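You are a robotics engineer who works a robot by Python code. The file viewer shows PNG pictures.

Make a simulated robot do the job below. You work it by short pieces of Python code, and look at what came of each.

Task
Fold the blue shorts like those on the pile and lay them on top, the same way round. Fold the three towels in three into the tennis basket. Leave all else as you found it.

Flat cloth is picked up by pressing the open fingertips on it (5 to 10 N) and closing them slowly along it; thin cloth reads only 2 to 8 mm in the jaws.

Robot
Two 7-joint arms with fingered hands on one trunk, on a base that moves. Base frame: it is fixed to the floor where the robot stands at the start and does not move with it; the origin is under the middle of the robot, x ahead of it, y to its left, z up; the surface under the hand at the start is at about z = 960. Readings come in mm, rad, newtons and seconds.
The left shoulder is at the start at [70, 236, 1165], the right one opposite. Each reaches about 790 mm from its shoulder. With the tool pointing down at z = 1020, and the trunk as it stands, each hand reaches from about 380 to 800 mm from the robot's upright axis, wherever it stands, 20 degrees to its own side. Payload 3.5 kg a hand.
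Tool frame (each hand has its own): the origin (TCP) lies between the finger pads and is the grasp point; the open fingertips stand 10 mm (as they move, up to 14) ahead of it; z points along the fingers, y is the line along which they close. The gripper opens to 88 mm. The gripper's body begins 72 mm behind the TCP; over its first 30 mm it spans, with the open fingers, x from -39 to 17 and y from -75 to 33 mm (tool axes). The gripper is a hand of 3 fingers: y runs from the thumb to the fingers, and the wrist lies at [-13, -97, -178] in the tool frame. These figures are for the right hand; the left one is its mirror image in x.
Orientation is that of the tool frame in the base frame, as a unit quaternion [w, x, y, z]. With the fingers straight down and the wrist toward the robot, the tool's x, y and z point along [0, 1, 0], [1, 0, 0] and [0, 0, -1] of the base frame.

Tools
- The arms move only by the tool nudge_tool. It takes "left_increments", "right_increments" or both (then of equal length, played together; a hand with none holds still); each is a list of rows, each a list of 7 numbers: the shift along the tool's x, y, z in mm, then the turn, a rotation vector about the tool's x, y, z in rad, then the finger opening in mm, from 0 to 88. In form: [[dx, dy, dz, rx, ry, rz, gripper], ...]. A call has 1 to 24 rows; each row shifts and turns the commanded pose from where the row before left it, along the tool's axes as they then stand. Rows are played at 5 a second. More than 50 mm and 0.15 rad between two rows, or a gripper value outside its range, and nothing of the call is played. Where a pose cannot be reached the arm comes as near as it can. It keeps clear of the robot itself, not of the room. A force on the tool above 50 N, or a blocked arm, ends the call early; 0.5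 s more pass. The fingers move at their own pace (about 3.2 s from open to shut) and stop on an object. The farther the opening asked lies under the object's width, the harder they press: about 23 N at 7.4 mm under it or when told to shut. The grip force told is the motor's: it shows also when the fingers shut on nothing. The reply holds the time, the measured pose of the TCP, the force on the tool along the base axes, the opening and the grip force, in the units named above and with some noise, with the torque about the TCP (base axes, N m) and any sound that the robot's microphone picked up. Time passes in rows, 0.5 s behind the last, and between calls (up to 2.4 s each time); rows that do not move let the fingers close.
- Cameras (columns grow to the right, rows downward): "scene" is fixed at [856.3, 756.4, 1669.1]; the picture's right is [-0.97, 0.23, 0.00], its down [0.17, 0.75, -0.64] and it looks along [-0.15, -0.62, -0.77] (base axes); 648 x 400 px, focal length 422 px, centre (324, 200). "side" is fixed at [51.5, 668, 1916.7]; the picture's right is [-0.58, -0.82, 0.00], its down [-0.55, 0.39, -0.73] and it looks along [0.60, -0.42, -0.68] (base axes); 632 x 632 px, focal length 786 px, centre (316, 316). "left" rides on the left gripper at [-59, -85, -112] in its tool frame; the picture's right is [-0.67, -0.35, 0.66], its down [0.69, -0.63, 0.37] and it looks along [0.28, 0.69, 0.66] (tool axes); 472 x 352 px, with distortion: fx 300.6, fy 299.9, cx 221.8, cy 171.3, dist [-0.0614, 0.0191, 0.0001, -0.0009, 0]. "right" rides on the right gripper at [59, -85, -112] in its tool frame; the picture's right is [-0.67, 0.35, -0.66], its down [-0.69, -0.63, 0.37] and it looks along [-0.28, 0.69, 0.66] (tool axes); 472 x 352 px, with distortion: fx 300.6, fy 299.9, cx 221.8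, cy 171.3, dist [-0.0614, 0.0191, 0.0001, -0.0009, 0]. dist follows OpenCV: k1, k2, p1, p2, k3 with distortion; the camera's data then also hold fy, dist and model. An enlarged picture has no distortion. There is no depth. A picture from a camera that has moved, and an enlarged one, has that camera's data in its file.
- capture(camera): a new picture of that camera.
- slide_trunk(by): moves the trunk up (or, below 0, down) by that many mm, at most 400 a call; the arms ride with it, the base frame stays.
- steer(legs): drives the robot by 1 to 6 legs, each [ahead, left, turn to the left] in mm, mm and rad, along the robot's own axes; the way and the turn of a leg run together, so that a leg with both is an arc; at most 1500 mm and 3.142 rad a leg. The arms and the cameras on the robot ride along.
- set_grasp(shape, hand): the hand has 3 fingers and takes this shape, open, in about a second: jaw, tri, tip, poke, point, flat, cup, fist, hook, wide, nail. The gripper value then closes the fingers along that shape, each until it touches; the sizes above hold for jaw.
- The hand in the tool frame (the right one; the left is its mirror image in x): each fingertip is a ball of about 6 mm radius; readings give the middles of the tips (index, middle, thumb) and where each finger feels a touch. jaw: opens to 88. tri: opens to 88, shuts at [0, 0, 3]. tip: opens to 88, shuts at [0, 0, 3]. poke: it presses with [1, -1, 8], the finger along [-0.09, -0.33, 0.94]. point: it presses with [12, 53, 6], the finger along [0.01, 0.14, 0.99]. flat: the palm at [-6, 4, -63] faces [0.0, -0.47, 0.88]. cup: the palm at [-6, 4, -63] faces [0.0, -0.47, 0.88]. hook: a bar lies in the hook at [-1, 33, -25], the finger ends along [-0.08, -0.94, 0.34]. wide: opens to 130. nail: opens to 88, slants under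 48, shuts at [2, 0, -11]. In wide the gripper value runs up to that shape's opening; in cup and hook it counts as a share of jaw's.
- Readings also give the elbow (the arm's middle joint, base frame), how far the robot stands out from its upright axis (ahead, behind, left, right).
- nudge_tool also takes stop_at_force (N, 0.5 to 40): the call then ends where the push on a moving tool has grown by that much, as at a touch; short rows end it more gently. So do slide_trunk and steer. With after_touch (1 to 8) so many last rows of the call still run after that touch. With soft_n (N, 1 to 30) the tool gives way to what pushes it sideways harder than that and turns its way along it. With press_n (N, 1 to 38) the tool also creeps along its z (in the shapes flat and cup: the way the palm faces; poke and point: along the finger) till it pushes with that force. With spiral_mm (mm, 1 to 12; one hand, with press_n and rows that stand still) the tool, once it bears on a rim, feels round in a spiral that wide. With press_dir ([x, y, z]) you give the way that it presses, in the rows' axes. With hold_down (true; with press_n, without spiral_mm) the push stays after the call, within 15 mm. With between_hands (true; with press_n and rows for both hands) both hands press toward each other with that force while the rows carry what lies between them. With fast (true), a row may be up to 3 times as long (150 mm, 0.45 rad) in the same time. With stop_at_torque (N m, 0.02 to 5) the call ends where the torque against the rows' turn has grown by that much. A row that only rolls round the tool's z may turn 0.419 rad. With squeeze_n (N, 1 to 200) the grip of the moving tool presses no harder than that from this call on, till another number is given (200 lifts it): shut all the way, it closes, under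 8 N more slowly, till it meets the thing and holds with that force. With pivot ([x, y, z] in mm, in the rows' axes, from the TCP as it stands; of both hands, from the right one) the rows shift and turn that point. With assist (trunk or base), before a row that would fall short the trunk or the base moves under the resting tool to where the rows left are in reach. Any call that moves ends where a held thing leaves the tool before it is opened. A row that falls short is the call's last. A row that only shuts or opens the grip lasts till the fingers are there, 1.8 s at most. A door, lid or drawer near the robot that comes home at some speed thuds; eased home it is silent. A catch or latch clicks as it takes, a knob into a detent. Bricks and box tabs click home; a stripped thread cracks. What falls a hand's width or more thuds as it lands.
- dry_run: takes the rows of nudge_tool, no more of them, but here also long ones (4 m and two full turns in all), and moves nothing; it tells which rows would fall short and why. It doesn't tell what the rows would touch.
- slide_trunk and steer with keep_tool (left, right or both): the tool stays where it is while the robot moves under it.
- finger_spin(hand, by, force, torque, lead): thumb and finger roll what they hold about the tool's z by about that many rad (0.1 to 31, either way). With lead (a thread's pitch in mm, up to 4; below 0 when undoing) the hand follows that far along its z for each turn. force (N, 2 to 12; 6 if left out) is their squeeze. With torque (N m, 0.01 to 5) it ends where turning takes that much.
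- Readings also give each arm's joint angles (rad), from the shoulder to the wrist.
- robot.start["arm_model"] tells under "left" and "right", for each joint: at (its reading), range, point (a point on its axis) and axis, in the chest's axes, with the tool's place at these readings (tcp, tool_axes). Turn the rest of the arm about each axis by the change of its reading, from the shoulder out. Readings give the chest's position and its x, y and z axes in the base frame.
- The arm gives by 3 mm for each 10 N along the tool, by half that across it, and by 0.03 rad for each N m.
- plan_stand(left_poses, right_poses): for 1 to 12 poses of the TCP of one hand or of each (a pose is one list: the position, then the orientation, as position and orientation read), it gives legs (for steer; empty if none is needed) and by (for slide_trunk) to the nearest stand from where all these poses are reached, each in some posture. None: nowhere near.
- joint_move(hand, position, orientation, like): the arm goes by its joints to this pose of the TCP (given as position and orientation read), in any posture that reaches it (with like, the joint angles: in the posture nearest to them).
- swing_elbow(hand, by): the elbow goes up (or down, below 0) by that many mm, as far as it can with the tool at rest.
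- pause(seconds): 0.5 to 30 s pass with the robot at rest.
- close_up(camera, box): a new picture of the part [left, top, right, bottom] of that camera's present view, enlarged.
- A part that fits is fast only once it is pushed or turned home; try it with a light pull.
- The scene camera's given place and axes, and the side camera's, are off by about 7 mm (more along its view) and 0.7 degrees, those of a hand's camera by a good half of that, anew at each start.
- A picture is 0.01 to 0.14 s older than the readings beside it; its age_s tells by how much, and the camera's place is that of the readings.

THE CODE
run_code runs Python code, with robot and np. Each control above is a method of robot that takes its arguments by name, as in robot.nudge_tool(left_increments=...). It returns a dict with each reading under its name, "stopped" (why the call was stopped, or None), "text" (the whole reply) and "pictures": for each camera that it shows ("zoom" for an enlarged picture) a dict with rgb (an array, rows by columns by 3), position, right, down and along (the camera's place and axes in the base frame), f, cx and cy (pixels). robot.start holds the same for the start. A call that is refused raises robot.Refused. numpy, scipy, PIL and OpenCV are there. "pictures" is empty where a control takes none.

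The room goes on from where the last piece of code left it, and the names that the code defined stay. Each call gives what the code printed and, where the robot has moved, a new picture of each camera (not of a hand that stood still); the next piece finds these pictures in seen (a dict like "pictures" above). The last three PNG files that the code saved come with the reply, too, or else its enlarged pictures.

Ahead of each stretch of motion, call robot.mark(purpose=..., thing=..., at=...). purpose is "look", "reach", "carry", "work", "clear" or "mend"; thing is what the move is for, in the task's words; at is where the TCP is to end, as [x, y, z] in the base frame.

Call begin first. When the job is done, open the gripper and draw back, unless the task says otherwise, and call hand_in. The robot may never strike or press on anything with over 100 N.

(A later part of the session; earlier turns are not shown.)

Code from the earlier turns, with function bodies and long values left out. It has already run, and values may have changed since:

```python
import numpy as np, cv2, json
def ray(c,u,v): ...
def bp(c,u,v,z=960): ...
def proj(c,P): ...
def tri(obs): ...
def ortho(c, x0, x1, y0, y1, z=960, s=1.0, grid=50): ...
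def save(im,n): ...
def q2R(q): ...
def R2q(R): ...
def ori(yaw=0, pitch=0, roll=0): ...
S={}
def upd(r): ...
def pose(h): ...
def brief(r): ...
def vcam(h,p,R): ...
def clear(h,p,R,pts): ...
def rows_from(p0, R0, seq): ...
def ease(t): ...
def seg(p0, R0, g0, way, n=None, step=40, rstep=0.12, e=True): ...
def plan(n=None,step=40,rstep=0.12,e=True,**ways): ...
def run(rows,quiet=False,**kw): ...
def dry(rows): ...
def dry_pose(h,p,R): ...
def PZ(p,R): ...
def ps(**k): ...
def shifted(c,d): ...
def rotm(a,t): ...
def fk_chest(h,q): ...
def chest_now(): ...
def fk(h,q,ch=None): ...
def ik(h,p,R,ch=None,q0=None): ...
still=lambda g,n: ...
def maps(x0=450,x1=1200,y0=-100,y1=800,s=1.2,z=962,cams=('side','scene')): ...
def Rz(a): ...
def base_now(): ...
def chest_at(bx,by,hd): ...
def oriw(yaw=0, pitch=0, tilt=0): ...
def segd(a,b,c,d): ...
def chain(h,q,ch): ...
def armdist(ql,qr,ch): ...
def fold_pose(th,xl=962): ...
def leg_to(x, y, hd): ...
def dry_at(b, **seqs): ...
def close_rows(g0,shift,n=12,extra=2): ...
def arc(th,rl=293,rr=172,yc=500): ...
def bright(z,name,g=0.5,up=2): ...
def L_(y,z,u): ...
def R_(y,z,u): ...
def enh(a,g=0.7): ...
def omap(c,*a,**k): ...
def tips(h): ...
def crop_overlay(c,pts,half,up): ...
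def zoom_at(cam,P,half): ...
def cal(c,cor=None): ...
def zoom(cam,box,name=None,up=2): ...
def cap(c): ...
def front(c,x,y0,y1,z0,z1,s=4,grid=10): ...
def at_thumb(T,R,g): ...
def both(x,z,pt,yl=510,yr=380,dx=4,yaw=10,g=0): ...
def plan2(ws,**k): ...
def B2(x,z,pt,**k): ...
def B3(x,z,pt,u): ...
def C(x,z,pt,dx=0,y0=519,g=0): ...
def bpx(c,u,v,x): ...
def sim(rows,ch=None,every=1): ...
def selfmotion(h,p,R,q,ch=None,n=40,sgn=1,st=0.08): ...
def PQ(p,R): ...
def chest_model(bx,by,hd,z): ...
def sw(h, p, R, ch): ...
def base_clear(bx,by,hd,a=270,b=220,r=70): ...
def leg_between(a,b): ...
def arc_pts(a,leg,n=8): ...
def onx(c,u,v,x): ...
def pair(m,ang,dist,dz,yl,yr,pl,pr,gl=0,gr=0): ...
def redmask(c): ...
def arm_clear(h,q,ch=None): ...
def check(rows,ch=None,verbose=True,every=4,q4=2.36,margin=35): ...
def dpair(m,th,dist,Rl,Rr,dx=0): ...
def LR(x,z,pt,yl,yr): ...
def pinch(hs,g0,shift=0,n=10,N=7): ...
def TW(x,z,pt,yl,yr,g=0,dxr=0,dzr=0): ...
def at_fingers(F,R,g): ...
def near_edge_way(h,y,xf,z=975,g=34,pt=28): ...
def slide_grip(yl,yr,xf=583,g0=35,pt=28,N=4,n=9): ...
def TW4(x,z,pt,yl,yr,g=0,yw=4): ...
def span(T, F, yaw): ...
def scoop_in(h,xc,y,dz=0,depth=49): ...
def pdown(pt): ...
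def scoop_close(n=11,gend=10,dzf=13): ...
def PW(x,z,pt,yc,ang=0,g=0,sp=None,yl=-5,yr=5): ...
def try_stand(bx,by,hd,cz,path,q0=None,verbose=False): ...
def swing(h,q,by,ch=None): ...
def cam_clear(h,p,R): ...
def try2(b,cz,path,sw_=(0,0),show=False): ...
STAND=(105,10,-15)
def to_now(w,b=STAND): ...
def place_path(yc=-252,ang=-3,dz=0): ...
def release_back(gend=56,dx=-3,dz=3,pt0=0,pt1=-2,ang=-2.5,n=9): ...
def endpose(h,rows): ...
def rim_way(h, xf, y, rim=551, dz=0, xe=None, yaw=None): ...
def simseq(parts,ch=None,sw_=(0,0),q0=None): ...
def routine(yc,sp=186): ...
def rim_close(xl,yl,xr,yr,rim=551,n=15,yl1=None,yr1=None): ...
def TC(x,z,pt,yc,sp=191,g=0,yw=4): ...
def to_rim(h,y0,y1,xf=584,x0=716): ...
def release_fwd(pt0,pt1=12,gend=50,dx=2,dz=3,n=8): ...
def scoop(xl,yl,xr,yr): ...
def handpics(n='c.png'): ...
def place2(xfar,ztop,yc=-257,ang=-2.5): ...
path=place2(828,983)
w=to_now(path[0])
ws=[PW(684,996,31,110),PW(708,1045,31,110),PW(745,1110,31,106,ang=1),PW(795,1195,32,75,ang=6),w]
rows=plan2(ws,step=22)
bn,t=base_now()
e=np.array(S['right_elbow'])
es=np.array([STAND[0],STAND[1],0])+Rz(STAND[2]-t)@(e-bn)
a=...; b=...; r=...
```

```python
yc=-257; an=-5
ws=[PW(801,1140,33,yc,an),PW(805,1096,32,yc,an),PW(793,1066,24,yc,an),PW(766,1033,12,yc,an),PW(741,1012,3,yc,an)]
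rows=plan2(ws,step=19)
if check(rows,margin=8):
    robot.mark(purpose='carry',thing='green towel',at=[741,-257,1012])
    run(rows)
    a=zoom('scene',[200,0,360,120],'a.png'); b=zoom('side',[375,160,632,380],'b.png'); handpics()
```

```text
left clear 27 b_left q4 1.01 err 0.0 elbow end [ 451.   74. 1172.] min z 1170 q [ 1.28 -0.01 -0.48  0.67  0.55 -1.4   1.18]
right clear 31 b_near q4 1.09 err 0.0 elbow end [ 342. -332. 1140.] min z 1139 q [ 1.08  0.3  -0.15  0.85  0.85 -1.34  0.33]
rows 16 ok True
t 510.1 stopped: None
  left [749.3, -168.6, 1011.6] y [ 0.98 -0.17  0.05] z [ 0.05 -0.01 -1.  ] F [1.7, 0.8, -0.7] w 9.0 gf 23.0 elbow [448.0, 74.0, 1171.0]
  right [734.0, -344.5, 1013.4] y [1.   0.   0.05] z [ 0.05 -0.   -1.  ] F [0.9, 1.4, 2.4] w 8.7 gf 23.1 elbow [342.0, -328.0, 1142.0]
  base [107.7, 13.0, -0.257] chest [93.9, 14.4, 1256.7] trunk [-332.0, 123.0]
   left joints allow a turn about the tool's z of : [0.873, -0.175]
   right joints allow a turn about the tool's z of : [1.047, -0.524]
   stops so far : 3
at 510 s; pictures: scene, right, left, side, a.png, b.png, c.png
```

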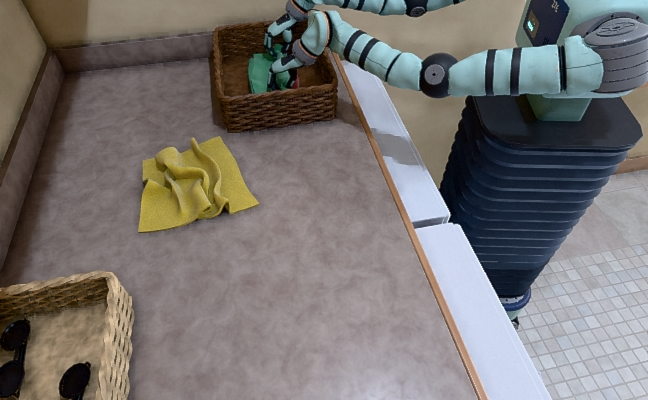

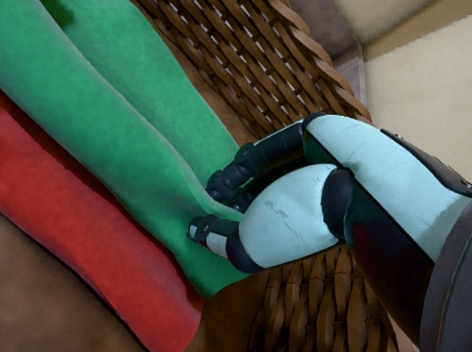

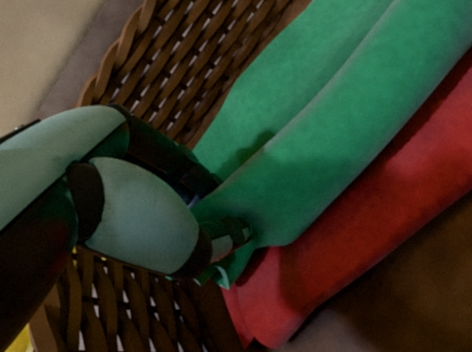

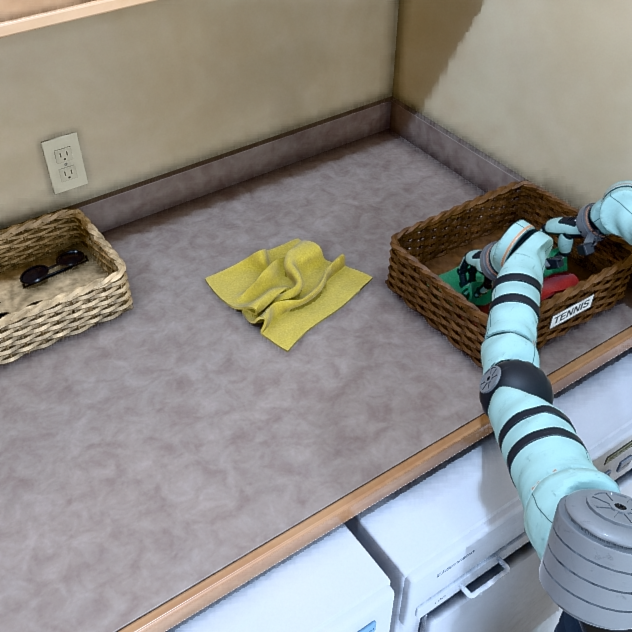

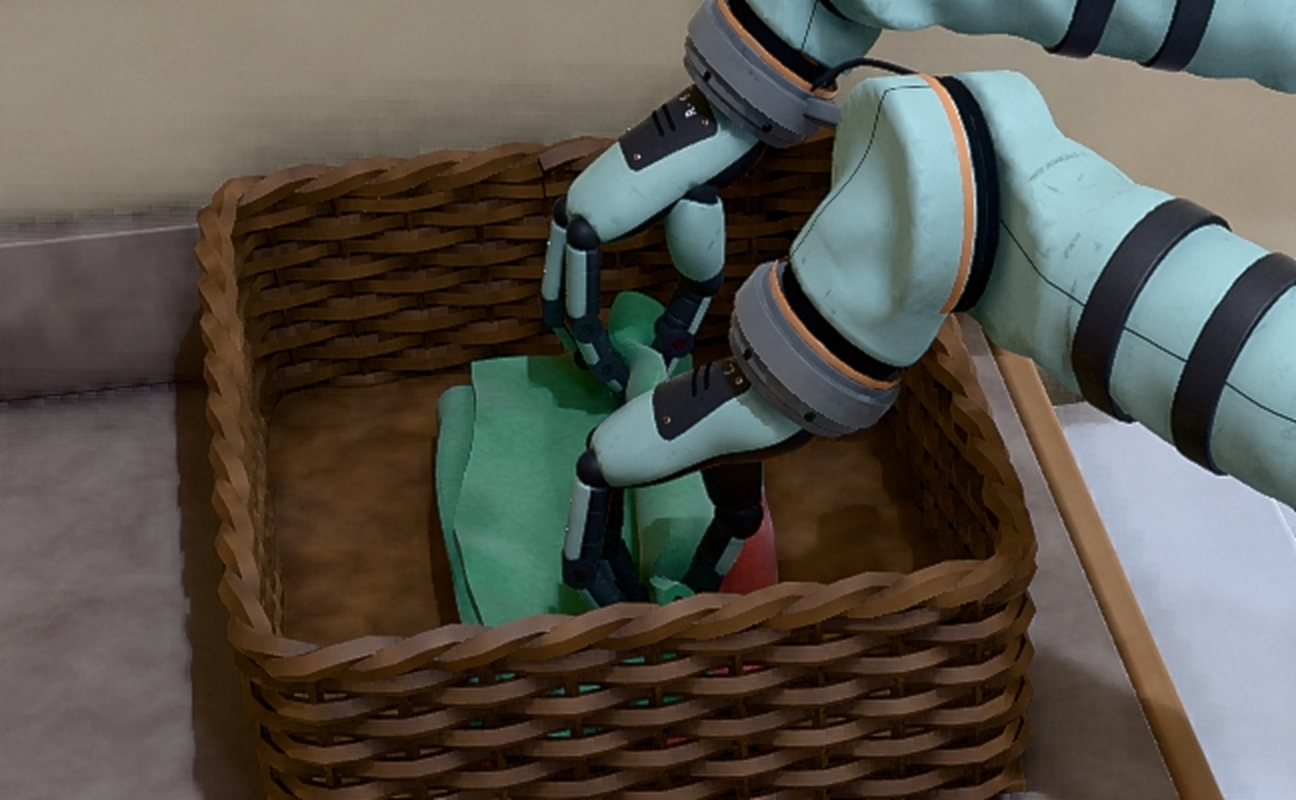

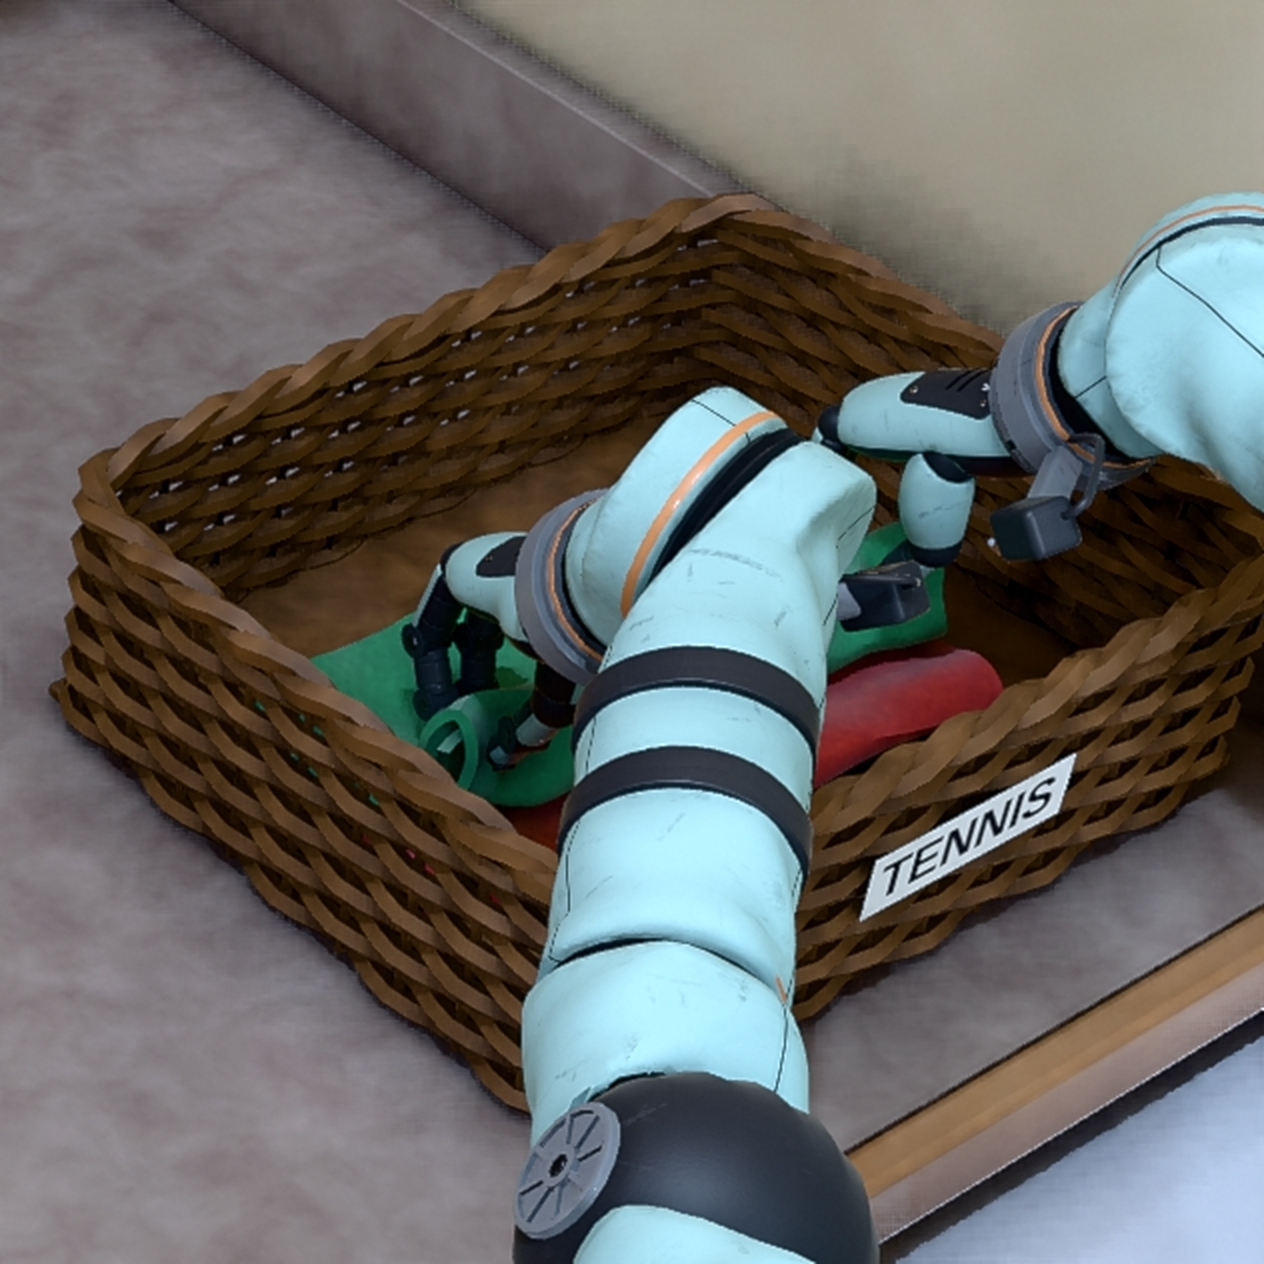

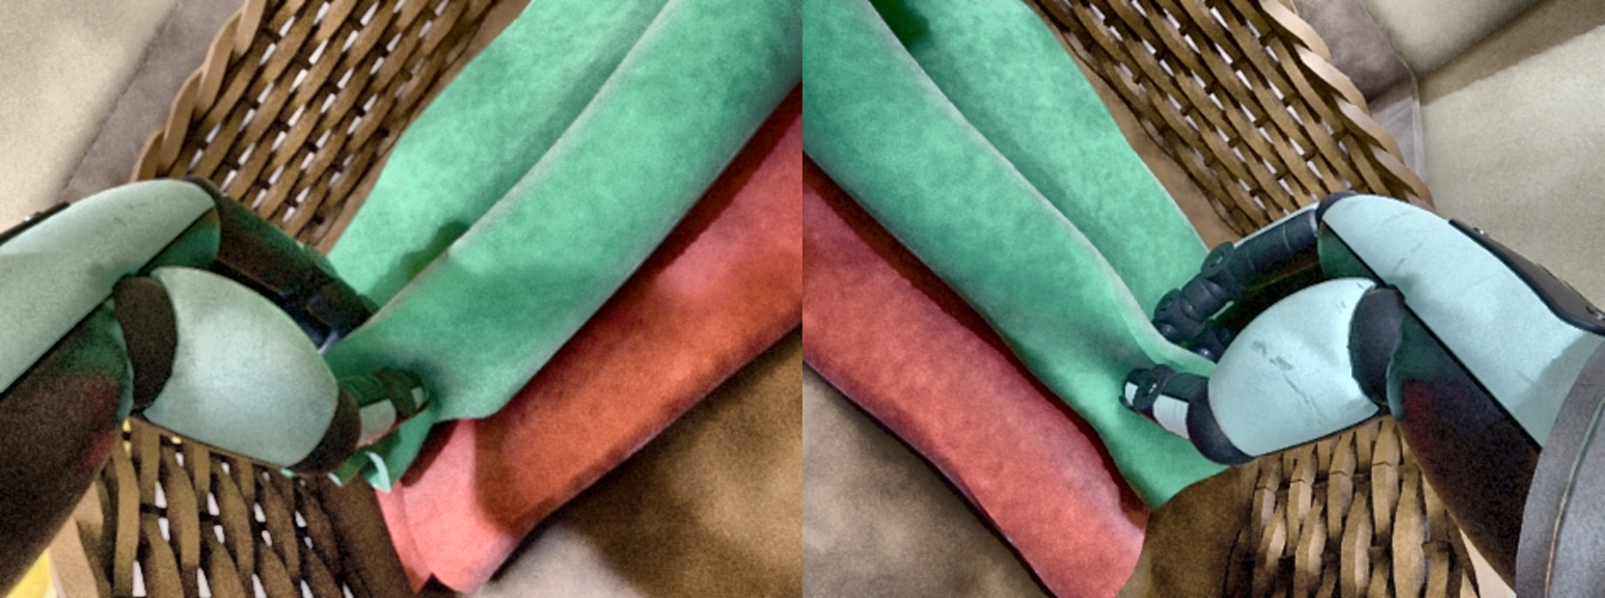

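```python
rows=release_back(gend=60,dx=-3,dz=3,pt0=3,pt1=-3,ang=-5); print([(endpose(h,rows)[0].round(),cam_clear(h,*endpose(h,rows))) for h in('left','right')])
if check(rows,margin=8):
    robot.mark(purpose='clear',thing='green towel',at=[712,-257,1017])
    run(rows)
    a=zoom('scene',[200,0,360,120],'a.png'); handpics()
```

```text
[(array([ 722., -164., 1017.]), (np.float64(45.343819609926825), 'b_near')), (array([ 706., -345., 1019.]), (np.float64(47.10561896319973), 'b_near'))]
left clear 26 b_left q4 0.78 err 0.0 elbow end [ 446.   76. 1160.] min z 1160 q [ 1.24 -0.04 -0.36  0.78  0.59 -1.62  1.2 ]
right clear 27 b_near q4 0.95 err 0.0 elbow end [ 338. -335. 1135.] min z 1135 q [ 1.05  0.31 -0.12  0.95  0.91 -1.57  0.42]
rows 9 ok True
t 512.4 stopped: None
  left [721.3, -164.6, 1017.5] y [ 0.98 -0.18 -0.05] z [-0.05  0.01 -1.  ] F [0.7, 1.6, 1.2] w 61.4 gf 0.1 elbow [448.0, 81.0, 1162.0]
  right [705.8, -344.5, 1019.2] y [ 1.    0.   -0.05] z [-0.05  0.   -1.  ] F [0.3, 0.6, -0.3] w 60.5 gf 0.1 elbow [336.0, -333.0, 1134.0]
  base [107.7, 12.9, -0.257] chest [93.7, 14.3, 1256.6] trunk [-332.0, 123.0]
   left joints allow a turn about the tool's z of : [1.047, -0.349]
   right joints allow a turn about the tool's z of : [1.222, -0.524]
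   stops so far : 3
at 512 s; pictures: scene, right, left, side, a.png, c.png
```

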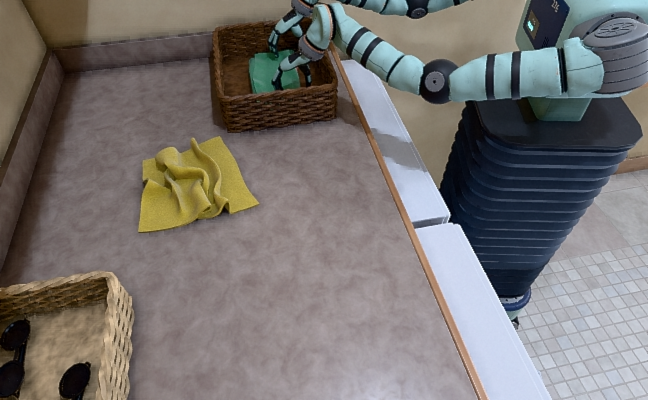

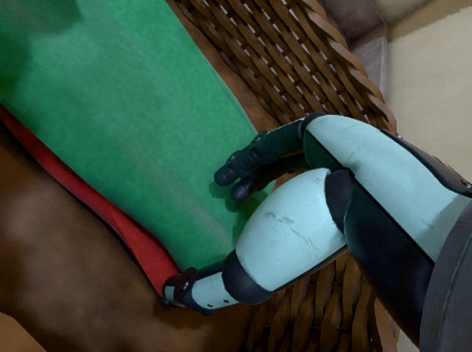

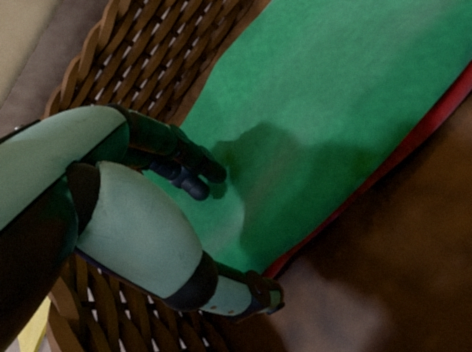

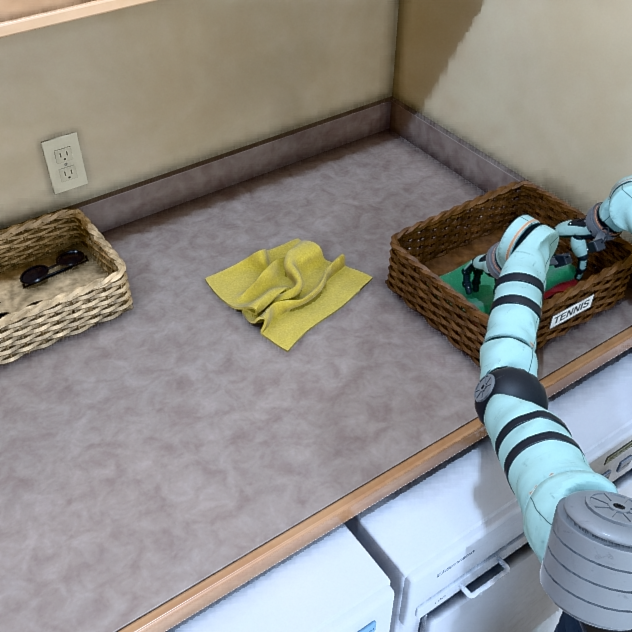

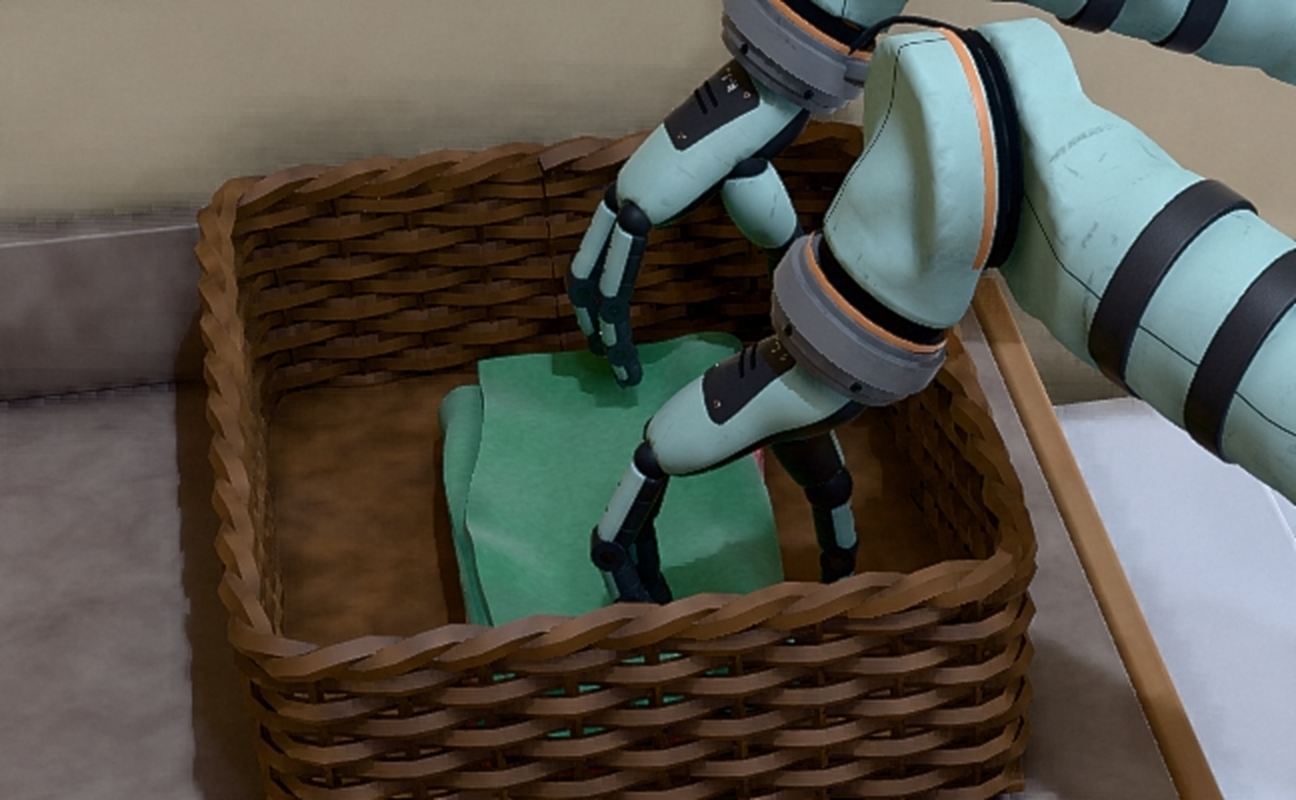

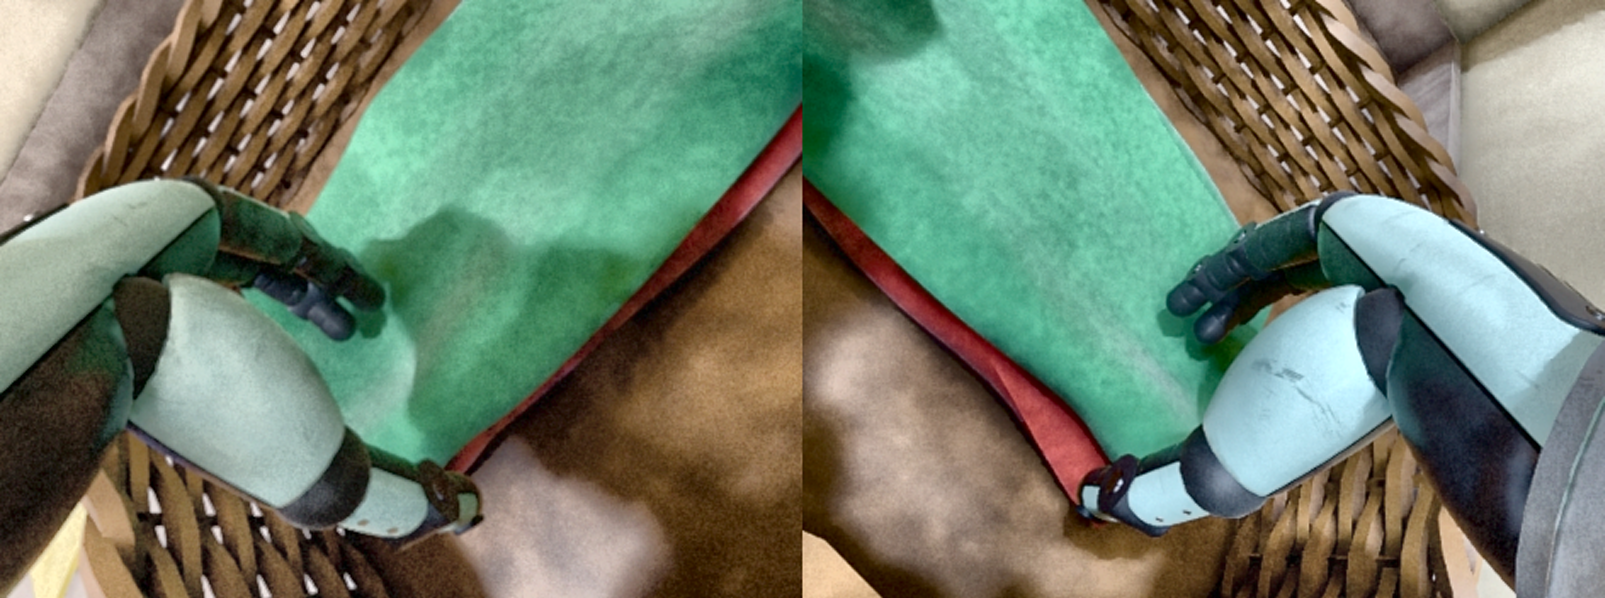

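```python
zy=zoom('scene',[125,125,285,240]); zs=zoom('side',[195,215,395,360])
save(np.hstack([omap(zy,820,1160,-130,210,z=963,s=2.6,grid=20),omap(zs,820,1160,-130,210,z=963,s=2.6,grid=20)]),'b.png')
RT=ori(-18,34)
L=[([726,-163,1045],ori(-10,-1),58),([752,-150,1112],ori(-12,16),44),([835,-30,1105],ori(-16,30),16),at_thumb([908,45,1005],RT,0),at_thumb([912,48,973],RT,0)]
Rr=[([709,-343,1047],ori(0,-2),60),([738,-335,1100],ori(0,12),60),([765,-320,1135],ori(0,24),60)]
print(sw('left',L[-1][0],RT,chest_now()))
rows=plan(left=L,right=Rr,step=28); check(rows,margin=15)
```

```text
585.4499734380712
left clear 40 b_left q4 1.28 err 0.0 elbow end [ 484.  203. 1147.] min z 1131 q [ 1.1   0.4  -0.66  0.46  0.4  -0.19  0.64]
right clear 30 b_near q4 1.14 err 0.0 elbow end [ 341. -334. 1140.] min z 1135 q [ 1.07  0.31 -0.11  1.14  0.75 -1.21  0.39]
rows 19 ok True
at 512 s; pictures: scene, side, b.png
```

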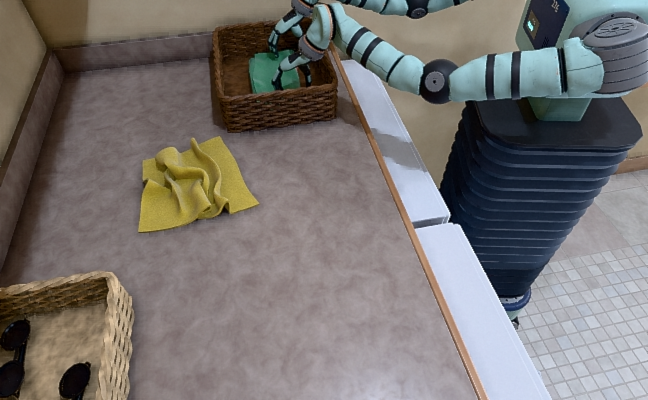

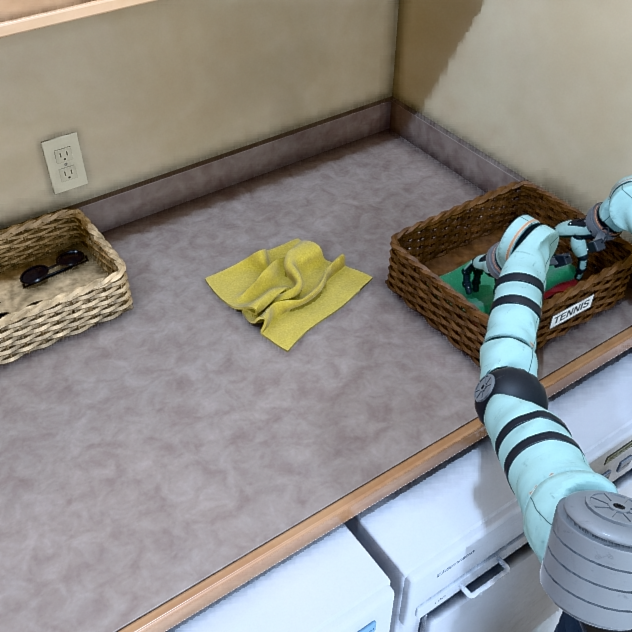

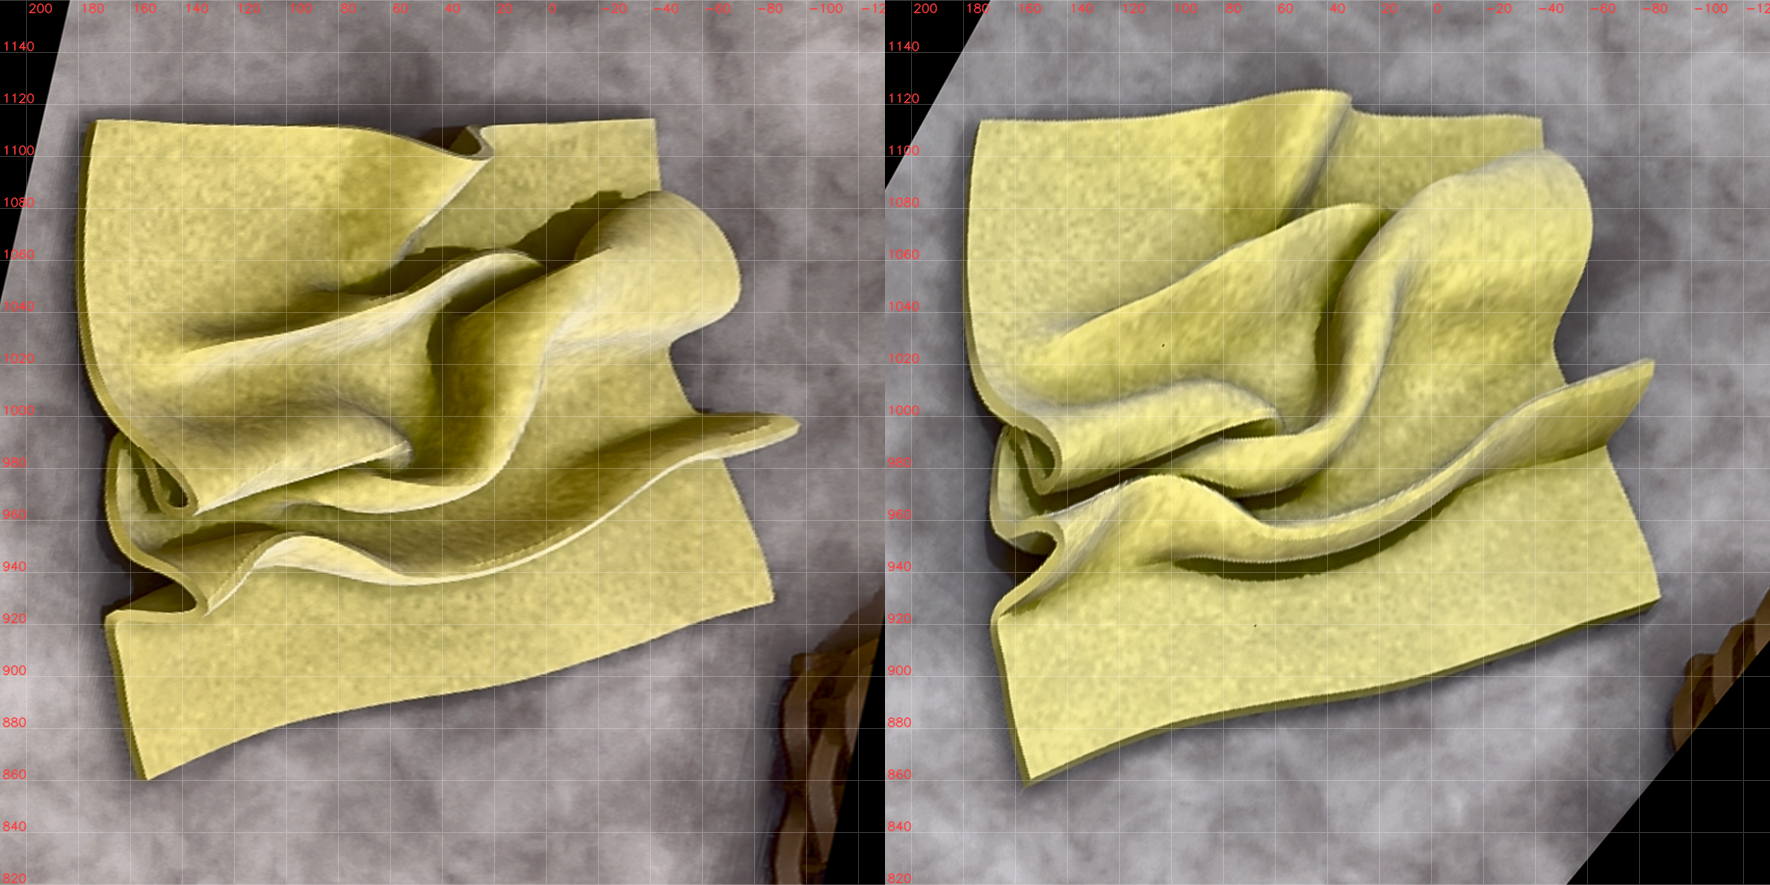

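```python
L[-2]=at_thumb([906,45,1005],RT,0); L[-1]=at_thumb([910,48,973],RT,0)
rows=plan(left=L,right=Rr,step=28)
robot.mark(purpose='reach',thing='yellow towel',at=[915,46,977])
r=run(rows,quiet=True)
print(r['stopped'],tips('left').round(1).tolist(),S['left_wrist_force'])
r=robot.nudge_tool(left_increments=still(0,5),press_n=4,press_dir=pdown(34)); brief(r)
print(tips('left').round(1).tolist())
a=zoom('scene',[140,100,320,240],'a.png'); d=cap('left'); bright(d,'c.png',g=0.7); b=zoom('side',[375,160,632,380],'b.png')
```

```text
None [[912.6, 41.4, 975.5], [921.3, 51.8, 976.7], [916.7, 46.8, 978.8]] [1.0, 1.3, 0.5]
t 519.0 stopped: None
  left [915.4, 45.6, 971.8] y [ 0.79 -0.26  0.56] z [ 0.53 -0.17 -0.83] F [-0.3, 2.3, 3.5] w 0.0 gf 23.6 elbow [482.0, 201.0, 1146.0]
  right [764.7, -320.0, 1134.3] y [0.91 0.   0.41] z [ 0.41  0.   -0.91] F [-0.6, 1.6, 1.3] w 61.2 gf 0.1 elbow [339.0, -333.0, 1140.0]
  base [107.7, 12.9, -0.257] chest [93.5, 15.2, 1256.7] trunk [-332.0, 123.0]
   left_mean force : [0.49, 1.51, 0.59]
   right_mean force : [-1.25, 1.49, 1.46]
   left joints allow a turn about the tool's z of : [0.0, 0.0]
   stops so far : 3
[[910.0, 41.9, 968.6], [920.5, 52.8, 970.3], [919.2, 45.0, 976.6]]
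at 521 s; pictures: scene, right, left, side, a.png, c.png, b.png
```

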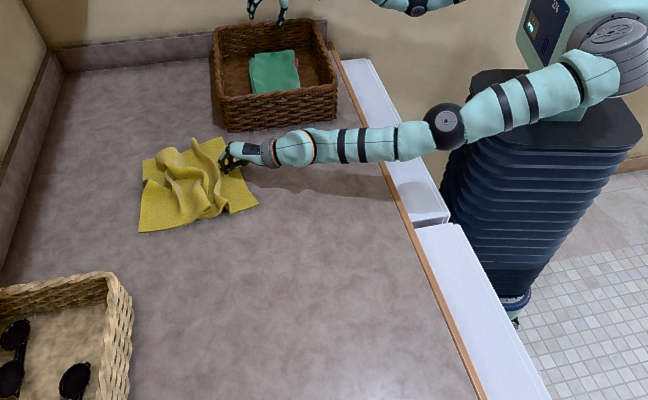

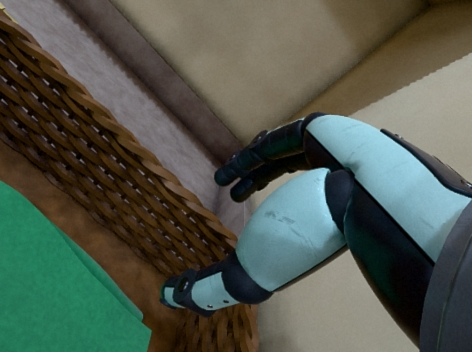

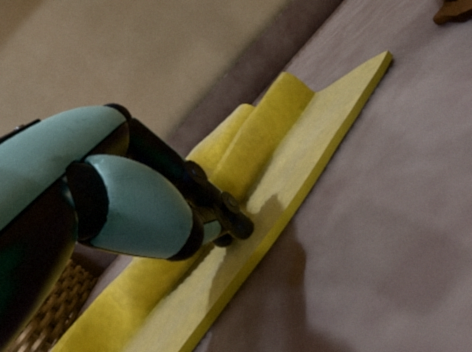

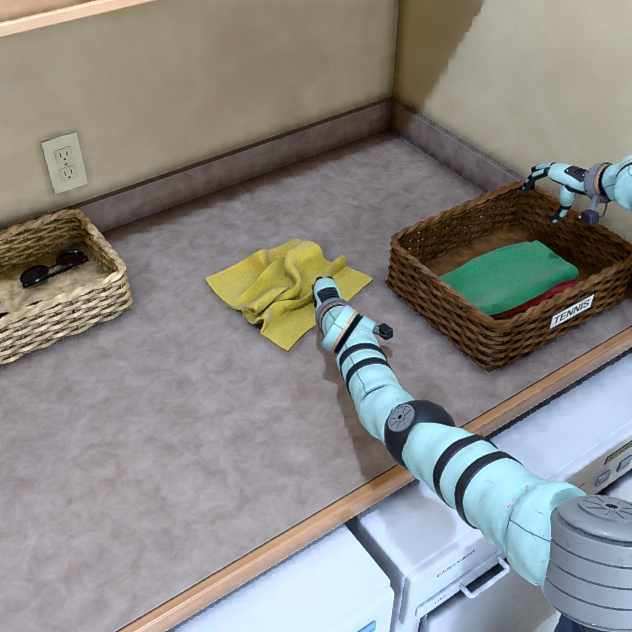

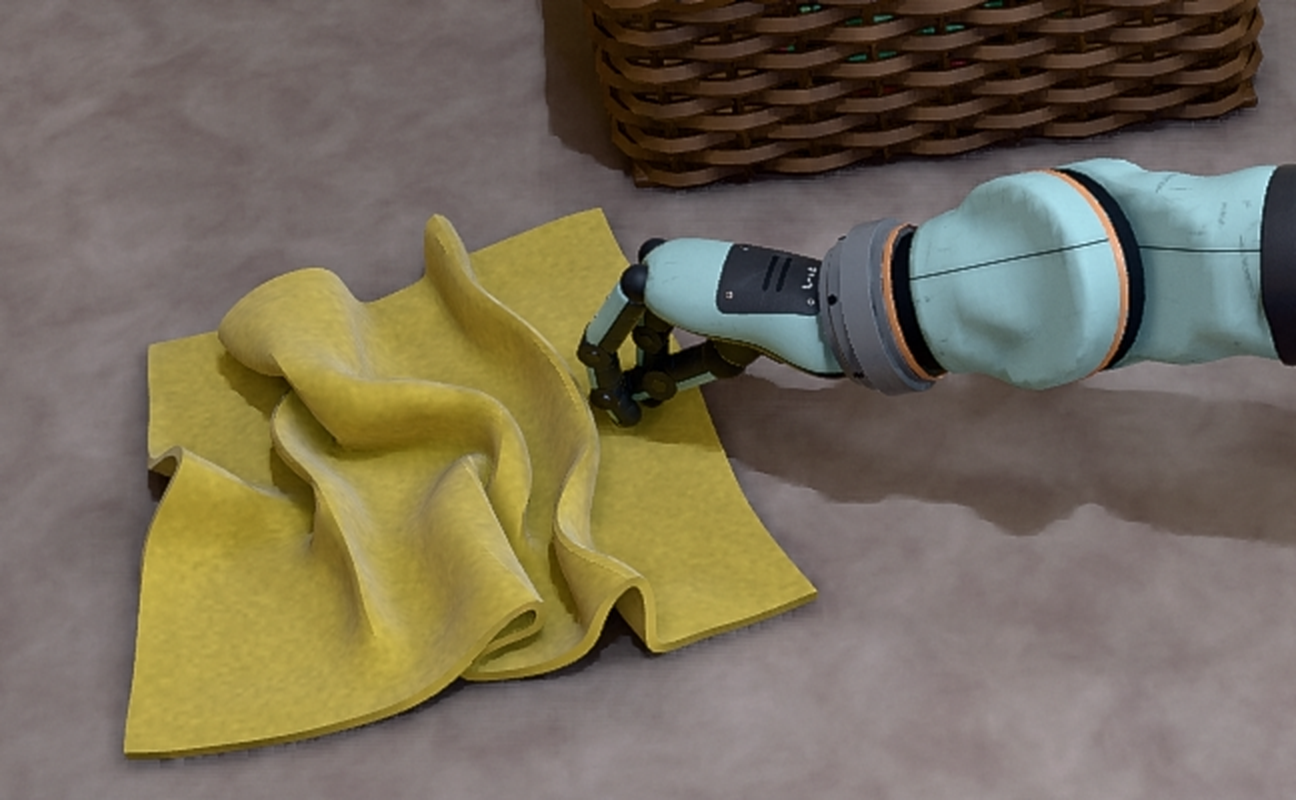

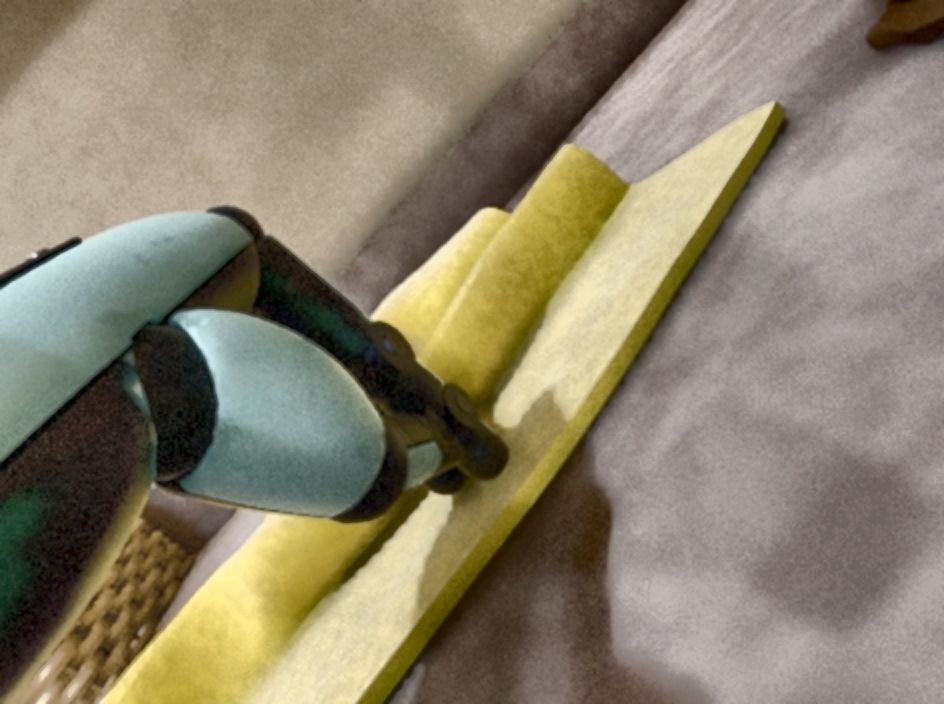

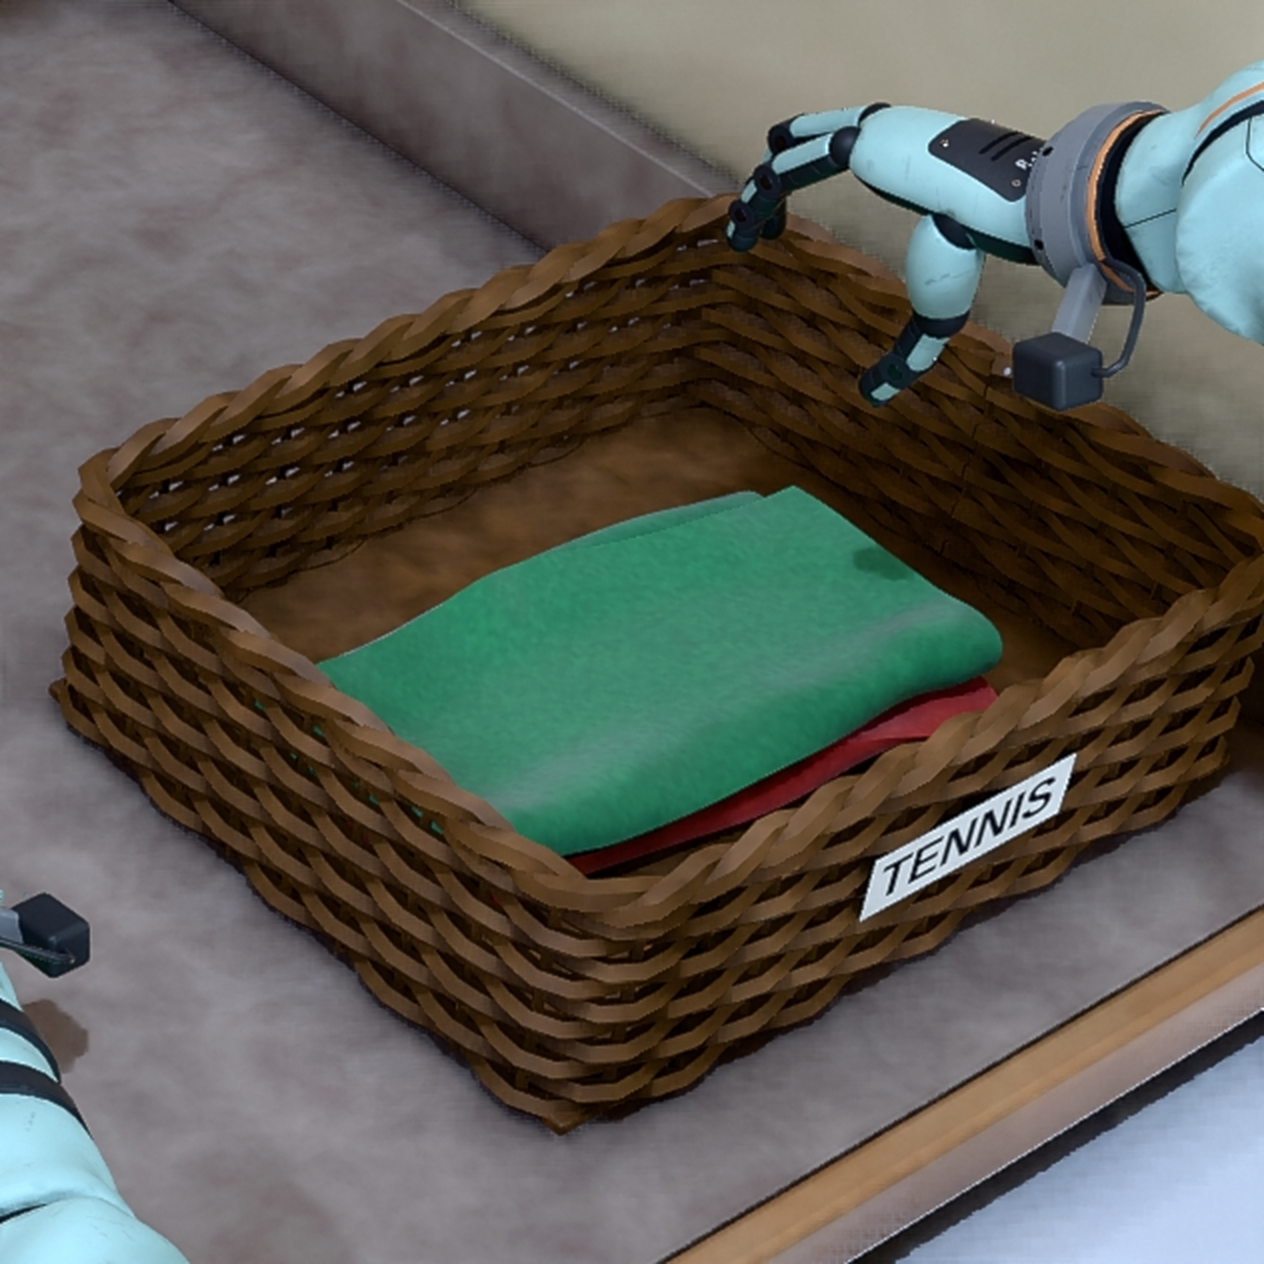

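```python
rows=plan(left=[([770,90,971.3],ori(-18,27),0),([628,132,971],ori(-18,22),0)],step=20)
if check(rows,margin=25):
    robot.mark(purpose='carry',thing='yellow towel',at=[628,132,971])
    run(rows,press_n=4,press_dir=pdown(27))
    print(tips('left').round(1).tolist())
    a=zoom('scene',[190,80,430,250],'a.png'); b=zoom('side',[240,250,530,540],'b.png')
    save(np.hstack([omap(a,520,900,-80,290,z=963,s=2.4,grid=20),omap(b,520,900,-80,290,z=963,s=2.4,grid=20)]),'c.png')
```

```text
left clear 35 counter q4 2.16 err 0.0 elbow end [ 305.  411. 1036.] min z 1036 q [ 0.17  0.76 -0.35  2.16  0.5  -1.24  1.08]
rows 19 ok True
t 526.9 stopped: None
  left [625.1, 131.2, 971.6] y [ 0.88 -0.28  0.38] z [ 0.36 -0.12 -0.92] F [3.3, 0.6, 3.5] w 0.0 gf 23.3 elbow [294.0, 400.0, 1021.0]
  right [764.5, -319.3, 1134.6] y [0.91 0.01 0.41] z [ 0.41  0.   -0.91] F [-0.3, 1.3, 1.3] w 61.2 gf 0.0 elbow [340.0, -333.0, 1141.0]
  base [107.7, 12.9, -0.257] chest [92.3, 16.2, 1256.6] trunk [-332.0, 123.0]
   left joints allow a turn about the tool's z of : [5.236, -1.222]
   stops so far : 3
[[619.2, 127.6, 969.3], [629.9, 138.5, 969.6], [629.7, 130.4, 975.6]]
at 528 s; pictures: scene, left, side, a.png, b.png, c.png
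```

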